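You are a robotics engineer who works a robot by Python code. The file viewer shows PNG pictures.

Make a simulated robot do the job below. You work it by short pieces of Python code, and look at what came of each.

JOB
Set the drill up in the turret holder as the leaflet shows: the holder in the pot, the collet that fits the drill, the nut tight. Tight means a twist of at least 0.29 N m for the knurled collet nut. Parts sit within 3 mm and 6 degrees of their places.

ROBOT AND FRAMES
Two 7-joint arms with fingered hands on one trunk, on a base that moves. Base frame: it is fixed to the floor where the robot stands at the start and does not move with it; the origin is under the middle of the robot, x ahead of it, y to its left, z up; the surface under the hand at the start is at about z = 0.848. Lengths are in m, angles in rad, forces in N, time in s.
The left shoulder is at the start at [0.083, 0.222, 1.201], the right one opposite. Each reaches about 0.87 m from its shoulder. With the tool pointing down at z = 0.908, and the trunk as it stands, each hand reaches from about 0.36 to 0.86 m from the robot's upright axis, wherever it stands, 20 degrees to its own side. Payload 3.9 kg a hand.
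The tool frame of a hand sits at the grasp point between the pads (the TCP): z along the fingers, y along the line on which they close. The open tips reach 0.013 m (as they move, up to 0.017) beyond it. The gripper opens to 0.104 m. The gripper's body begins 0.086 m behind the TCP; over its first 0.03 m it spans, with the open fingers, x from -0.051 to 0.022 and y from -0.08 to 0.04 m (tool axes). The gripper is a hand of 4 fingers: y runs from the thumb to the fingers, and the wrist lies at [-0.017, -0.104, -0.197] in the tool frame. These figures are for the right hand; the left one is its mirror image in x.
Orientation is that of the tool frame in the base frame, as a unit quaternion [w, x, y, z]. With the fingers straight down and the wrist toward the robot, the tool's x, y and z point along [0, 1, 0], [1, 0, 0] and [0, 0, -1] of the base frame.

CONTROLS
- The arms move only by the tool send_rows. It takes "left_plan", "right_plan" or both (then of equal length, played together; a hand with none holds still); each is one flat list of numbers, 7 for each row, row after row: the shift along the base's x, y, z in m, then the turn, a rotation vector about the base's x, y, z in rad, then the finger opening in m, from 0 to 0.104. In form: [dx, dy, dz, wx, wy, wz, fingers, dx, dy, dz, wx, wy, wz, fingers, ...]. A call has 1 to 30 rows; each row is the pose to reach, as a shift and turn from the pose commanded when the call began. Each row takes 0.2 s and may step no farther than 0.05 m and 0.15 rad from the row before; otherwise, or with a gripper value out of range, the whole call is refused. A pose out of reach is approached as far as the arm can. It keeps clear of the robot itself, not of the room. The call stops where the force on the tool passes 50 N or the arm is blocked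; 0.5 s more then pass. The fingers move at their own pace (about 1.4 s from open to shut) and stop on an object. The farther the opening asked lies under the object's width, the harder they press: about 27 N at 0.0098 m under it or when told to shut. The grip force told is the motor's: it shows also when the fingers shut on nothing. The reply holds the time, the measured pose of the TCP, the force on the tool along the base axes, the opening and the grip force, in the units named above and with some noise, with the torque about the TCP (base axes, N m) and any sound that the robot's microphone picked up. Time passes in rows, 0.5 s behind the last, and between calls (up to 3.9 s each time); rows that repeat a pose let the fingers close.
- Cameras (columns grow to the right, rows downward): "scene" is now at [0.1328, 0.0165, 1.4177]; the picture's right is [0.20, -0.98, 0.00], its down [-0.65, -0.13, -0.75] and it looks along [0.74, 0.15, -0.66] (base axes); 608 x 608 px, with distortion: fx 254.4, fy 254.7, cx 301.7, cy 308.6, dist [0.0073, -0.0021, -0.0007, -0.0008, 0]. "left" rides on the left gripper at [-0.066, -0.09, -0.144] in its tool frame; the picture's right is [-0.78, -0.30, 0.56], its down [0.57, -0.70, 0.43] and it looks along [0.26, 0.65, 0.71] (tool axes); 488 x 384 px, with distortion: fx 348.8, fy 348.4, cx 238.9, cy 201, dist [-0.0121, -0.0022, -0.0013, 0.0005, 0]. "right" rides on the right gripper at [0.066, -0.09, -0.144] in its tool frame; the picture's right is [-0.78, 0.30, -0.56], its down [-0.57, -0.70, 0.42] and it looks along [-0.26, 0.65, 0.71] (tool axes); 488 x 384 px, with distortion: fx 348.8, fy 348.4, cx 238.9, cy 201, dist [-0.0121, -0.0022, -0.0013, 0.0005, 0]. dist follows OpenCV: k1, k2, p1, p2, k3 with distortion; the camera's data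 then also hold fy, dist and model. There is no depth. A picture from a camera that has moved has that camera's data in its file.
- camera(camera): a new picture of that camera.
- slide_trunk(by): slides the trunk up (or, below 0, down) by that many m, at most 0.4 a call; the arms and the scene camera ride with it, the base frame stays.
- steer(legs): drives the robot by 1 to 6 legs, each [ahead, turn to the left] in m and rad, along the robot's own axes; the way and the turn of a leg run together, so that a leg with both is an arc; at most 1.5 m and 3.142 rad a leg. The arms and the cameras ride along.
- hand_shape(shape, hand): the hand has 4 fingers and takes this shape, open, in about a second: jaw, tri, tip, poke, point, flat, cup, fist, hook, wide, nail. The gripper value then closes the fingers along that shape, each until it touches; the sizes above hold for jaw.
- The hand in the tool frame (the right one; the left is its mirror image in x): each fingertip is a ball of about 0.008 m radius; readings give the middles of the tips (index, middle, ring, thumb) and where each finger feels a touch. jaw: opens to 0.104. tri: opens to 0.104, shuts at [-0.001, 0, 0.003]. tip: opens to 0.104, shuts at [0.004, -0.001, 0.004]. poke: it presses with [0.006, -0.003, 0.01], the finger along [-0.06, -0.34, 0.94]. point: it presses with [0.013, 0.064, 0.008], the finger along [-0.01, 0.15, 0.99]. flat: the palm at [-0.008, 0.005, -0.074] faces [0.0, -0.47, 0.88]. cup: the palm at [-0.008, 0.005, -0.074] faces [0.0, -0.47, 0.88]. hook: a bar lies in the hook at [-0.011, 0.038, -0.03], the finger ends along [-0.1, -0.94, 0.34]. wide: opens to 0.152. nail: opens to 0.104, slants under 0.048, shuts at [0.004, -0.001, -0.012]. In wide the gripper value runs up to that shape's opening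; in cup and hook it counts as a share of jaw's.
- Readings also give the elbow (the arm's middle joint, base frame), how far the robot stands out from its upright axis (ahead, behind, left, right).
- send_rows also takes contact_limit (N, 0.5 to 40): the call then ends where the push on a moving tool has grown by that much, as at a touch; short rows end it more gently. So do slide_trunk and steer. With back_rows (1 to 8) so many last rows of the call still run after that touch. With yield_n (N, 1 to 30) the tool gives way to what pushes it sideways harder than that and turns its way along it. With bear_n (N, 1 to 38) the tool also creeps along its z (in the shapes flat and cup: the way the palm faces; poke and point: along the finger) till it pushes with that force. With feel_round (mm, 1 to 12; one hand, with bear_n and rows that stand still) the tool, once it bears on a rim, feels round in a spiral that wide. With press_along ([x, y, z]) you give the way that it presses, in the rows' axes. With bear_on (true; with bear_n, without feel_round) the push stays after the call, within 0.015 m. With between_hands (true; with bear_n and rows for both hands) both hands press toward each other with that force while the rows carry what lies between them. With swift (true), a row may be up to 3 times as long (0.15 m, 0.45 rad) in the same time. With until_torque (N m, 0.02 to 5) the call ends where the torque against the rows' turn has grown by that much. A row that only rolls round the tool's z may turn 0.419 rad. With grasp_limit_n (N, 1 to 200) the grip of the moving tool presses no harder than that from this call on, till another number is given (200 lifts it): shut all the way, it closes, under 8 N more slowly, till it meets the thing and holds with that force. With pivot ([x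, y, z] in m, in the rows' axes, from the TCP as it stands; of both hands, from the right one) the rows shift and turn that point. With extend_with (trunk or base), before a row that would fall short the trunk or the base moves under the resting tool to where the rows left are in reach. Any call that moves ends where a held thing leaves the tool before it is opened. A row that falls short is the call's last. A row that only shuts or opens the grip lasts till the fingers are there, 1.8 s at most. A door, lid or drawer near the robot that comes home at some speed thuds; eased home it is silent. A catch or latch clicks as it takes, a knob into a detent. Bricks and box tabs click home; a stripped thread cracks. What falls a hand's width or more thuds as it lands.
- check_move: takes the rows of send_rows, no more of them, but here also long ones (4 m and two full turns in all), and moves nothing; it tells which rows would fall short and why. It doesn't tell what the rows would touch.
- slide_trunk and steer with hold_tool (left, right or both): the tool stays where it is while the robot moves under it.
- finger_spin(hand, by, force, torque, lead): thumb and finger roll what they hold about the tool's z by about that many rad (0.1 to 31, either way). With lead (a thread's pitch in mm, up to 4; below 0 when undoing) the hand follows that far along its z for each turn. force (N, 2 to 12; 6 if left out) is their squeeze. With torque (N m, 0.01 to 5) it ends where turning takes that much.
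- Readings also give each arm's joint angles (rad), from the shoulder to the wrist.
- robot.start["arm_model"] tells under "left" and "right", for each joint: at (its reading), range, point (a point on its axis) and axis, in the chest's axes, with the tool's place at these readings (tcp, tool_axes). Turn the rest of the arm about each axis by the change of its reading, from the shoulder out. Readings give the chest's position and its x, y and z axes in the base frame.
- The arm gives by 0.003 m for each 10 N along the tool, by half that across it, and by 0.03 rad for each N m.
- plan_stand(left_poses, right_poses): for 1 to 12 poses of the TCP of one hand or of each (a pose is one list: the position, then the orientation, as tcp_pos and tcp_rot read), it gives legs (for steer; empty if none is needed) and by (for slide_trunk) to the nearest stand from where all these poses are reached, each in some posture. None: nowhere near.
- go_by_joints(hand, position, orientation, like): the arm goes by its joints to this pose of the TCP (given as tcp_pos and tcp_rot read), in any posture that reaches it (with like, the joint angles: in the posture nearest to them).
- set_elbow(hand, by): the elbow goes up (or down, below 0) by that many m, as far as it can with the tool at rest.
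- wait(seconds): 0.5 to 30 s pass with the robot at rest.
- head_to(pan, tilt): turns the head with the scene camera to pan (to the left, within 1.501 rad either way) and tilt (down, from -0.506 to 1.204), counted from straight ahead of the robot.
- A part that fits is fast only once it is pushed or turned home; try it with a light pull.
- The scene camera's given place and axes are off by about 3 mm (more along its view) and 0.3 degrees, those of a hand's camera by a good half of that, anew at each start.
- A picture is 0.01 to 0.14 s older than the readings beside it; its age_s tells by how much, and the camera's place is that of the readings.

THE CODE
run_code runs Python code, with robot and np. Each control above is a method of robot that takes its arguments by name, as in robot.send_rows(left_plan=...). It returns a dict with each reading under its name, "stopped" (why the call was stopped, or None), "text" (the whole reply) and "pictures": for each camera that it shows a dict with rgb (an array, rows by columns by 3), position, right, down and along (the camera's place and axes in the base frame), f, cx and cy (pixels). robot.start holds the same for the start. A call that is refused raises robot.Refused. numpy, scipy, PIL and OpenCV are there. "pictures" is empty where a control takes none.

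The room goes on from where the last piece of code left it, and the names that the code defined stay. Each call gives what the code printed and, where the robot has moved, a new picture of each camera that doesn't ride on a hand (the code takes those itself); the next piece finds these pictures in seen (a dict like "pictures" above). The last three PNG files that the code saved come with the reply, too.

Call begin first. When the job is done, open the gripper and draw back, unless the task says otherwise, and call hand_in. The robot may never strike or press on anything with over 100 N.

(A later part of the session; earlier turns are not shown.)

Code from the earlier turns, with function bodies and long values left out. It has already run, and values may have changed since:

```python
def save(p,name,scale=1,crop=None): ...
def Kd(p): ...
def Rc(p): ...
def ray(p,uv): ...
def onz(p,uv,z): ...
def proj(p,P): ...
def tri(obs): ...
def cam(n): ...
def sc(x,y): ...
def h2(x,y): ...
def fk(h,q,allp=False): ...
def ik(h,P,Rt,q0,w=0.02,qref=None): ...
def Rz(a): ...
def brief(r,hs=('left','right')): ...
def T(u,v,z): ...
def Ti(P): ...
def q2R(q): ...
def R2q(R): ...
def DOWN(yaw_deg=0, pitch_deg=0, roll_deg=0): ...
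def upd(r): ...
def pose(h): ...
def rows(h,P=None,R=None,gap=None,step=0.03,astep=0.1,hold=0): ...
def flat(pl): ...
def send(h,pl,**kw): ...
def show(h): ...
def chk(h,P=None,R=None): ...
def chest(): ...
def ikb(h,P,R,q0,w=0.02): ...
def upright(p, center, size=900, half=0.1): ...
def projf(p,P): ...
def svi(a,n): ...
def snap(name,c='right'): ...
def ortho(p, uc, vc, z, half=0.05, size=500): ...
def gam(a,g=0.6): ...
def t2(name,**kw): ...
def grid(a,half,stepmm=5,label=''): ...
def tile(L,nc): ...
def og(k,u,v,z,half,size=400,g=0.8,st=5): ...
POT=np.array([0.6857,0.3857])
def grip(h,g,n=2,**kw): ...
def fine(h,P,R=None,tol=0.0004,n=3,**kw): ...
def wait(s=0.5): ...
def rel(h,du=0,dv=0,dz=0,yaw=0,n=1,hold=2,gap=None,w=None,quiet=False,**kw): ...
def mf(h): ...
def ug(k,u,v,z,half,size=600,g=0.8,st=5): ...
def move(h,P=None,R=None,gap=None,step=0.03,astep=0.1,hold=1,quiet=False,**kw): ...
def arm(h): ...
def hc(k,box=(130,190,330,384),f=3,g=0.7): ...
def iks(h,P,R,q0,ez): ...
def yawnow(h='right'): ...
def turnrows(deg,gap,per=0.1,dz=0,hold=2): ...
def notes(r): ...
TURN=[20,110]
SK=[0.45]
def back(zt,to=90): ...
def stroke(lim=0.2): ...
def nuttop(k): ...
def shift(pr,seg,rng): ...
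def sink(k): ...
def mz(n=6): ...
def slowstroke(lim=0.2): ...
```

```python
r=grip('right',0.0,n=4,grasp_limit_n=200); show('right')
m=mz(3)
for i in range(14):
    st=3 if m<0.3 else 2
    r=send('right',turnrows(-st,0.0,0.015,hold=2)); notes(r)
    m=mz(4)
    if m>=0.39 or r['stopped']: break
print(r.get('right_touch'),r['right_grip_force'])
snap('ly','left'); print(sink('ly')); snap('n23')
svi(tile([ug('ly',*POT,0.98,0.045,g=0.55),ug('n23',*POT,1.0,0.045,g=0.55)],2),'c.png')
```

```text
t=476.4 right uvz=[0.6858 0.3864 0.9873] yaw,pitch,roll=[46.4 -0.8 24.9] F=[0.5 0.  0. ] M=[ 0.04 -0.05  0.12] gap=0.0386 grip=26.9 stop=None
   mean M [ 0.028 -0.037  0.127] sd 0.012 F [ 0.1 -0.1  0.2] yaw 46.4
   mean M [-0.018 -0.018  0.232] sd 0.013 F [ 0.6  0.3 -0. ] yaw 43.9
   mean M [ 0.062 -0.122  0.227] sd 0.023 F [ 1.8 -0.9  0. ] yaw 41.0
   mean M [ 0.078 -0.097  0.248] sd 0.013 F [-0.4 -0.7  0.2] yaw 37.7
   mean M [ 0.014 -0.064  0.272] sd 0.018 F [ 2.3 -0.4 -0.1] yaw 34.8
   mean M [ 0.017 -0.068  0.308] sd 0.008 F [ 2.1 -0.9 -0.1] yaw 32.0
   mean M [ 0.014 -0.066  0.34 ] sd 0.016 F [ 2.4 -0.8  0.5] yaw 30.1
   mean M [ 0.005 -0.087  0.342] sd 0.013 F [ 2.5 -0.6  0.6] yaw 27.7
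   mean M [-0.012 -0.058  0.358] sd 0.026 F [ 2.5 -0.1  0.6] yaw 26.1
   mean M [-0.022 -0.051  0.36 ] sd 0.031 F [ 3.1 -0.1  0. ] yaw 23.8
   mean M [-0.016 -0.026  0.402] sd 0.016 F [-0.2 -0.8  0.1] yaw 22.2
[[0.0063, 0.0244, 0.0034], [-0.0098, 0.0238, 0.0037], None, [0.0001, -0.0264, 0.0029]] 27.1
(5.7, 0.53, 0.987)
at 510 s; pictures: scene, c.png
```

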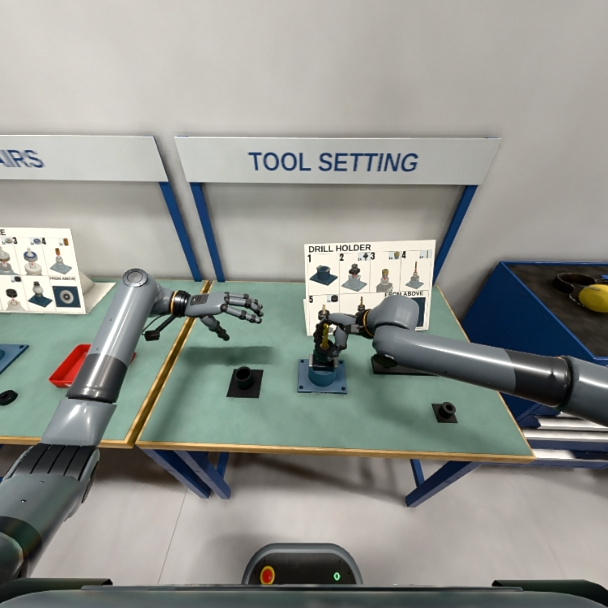

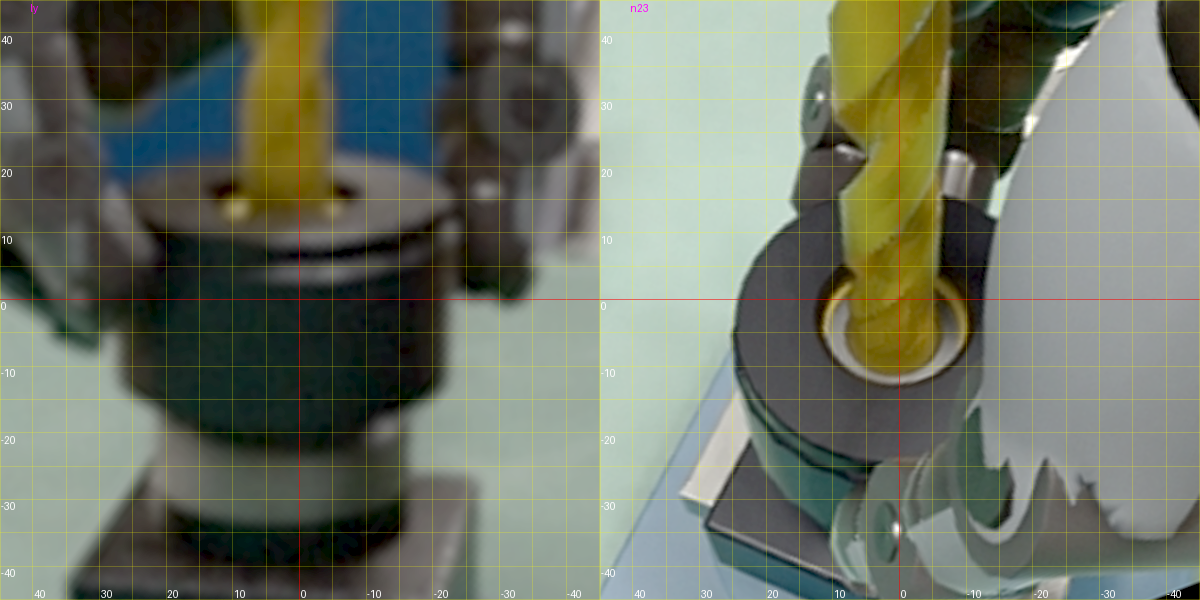

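```python
m=mz(10)
r=grip('right',0.075,n=3); show('right'); notes(r)
mz(5)
r=rel('right',dz=0.14,n=20,hold=1,contact_limit=4); notes(r); arm('right')
snap('lz','left'); print(sink('lz'))
svi(tile([ug('lz',*POT,0.99,0.095,700,g=0.6)],1),'c.png')
```

```text
mean M [-0.026 -0.037  0.383] sd 0.024 F [-0.4 -0.7 -0.2] yaw 22.2
t=517.1 right uvz=[0.6858 0.3859 0.9876] yaw,pitch,roll=[21.6 -0.5 24.9] F=[-0.1  0.5 -0.5] M=[0.01 0.05 0.02] gap=0.0747 grip=0.1 stop=None
   mean M [ 0.012 -0.011  0.002] sd 0.029 F [ 0.2 -0.3  0.1] yaw 21.6
t=526.1 right uvz=[0.6857 0.386  1.1259] yaw,pitch,roll=[21.6 -0.5 24.9] F=[0.1 0.7 0. ] M=[-0.03 -0.05 -0.02] gap=0.0748 grip=0.1 stop=None
   q [1.037, 1.248, -1.002, 2.182, 1.265, -0.85, 1.033] elbow [ 0.407  -0.0216  1.2856]
(5.7, 0.45, 0.976)
at 526 s; pictures: scene, c.png
```

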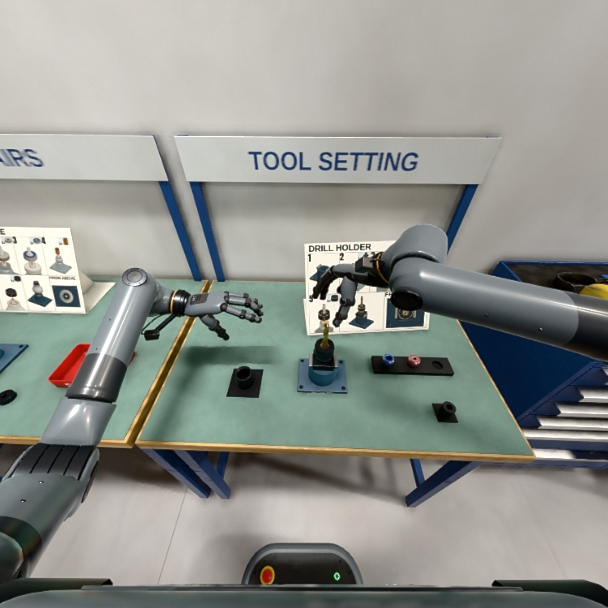

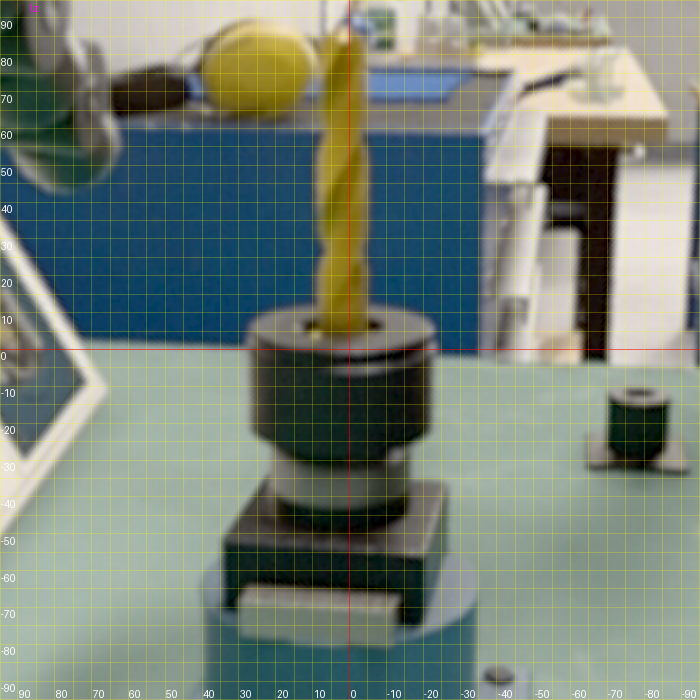

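```python
move('left',T(0.64,0.74,1.12),DOWN(-50,15))
move('left',T(0.60,0.80,1.16),DOWN(-10,0))
move('right',T(0.66,0.32,1.16),DOWN(10,0,0),gap=0.104,step=0.02); 
move('right',T(0.70,0.33,1.15),DOWN(0,-15,0),hold=3); wait(); snap('f1')
move('right',T(0.62,0.25,1.10),DOWN(25,5,0),hold=3); wait(); snap('f2'); arm('right')
svi(tile([og('f1',*POT,0.995,0.07,600),ug('f2',*POT,0.97,0.11,600,g=0.65,st=10)],2),'a.png')
move('right',T(0.60,0.08,1.16),DOWN(0,0,0),hold=3); wait(); snap('f3'); arm('right')
svi(tile([og('c2',0.66,0.10,0.88,0.14,600,st=20),og('f3',0.66,0.10,0.88,0.14,600,st=20)],2),'b.png')
```

```text
t=528.3 left uvz=[0.6412 0.738  1.1189] yaw,pitch,roll=[-50.1  15.4  -0.1] F=[ 0.2  0.3 -0.7] M=[-0.02 -0.01  0.  ] gap=0.1039 grip=0.1 stop=None
t=530.5 left uvz=[0.5981 0.8016 1.16  ] yaw,pitch,roll=[-9.8 -0.3  0.2] F=[-0.6  0.6 -0.8] M=[ 0.    0.03 -0.01] gap=0.1039 grip=0.0 stop=None
t=532.2 right uvz=[0.6611 0.3188 1.1617] yaw,pitch,roll=[ 9.4 -0.2  0.2] F=[ 0.1 -0.3 -0.2] M=[ 0.01 -0.01 -0.01] gap=0.097 grip=0.1 stop=None
t=534.2 right uvz=[0.6991 0.3303 1.1476] yaw,pitch,roll=[ -0.  -14.9   0.1] F=[-0.1  0.3  0.5] M=[ 0.01 -0.03  0.02] gap=0.097 grip=0.0 stop=None
t=538.9 right uvz=[0.6201 0.2484 1.0998] yaw,pitch,roll=[25.1  4.9 -0.1] F=[ 0.  -0.4  0. ] M=[0.05 0.02 0.02] gap=0.097 grip=0.1 stop=None
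   q [0.131, 1.03, -0.19, 2.508, 0.819, -1.342, 0.543] elbow [ 0.2824 -0.0342  1.1443]
t=544.0 right uvz=[0.597  0.0789 1.1618] yaw,pitch,roll=[ 0.1 -0.   0. ] F=[0.2 0.5 0.3] M=[-0.01 -0.01  0.05] gap=0.097 grip=0.1 stop=None
   q [0.021, 0.867, 0.365, 2.447, 0.911, -1.773, 0.482] elbow [ 0.255  -0.0206  1.1138]
at 546 s; pictures: scene, a.png, b.png
```

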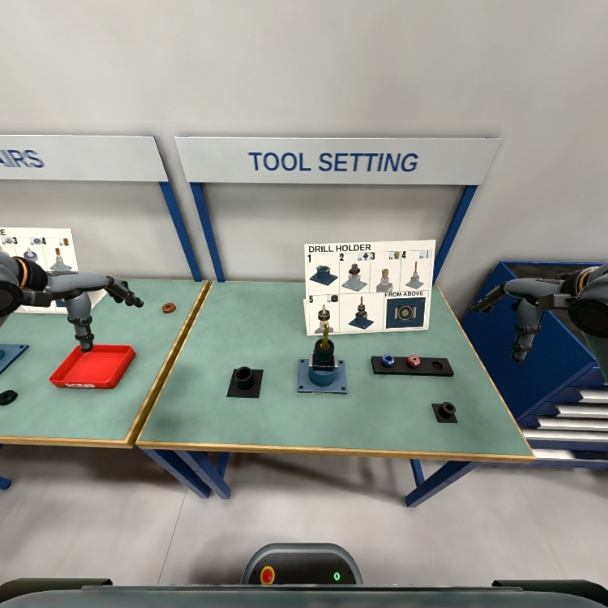

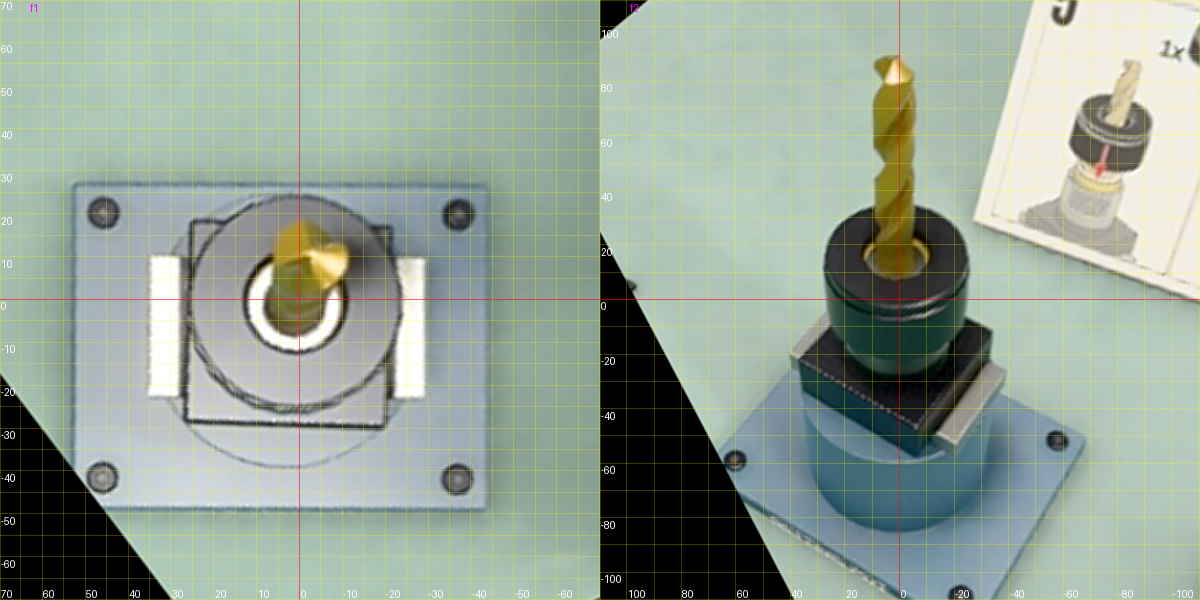

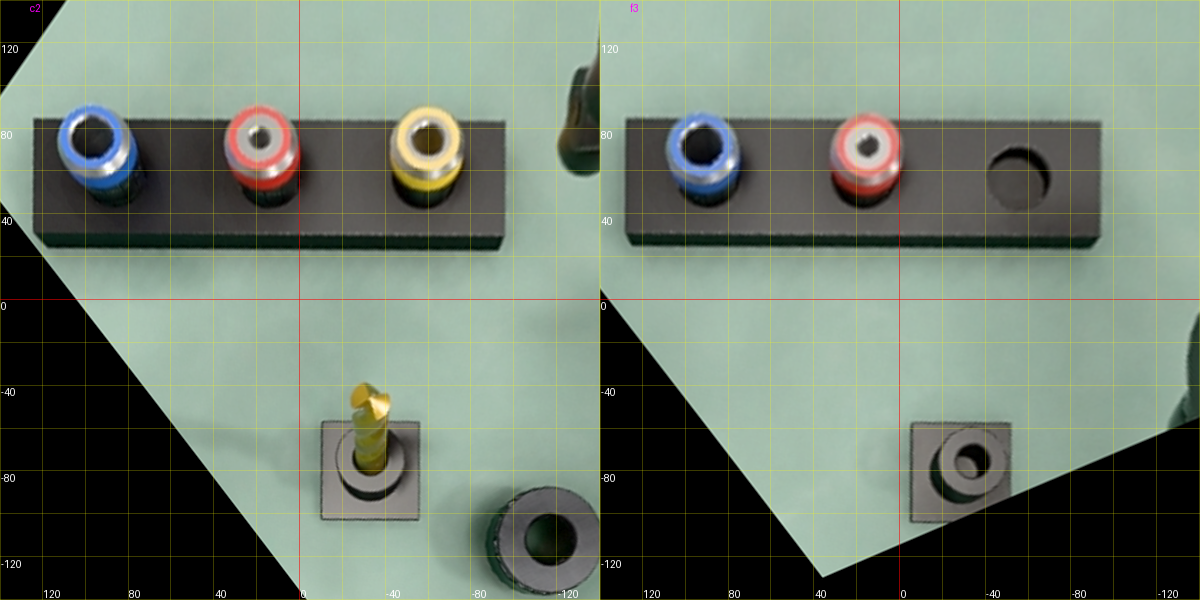

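Request:
hand_in()

```text
Handed in.
```

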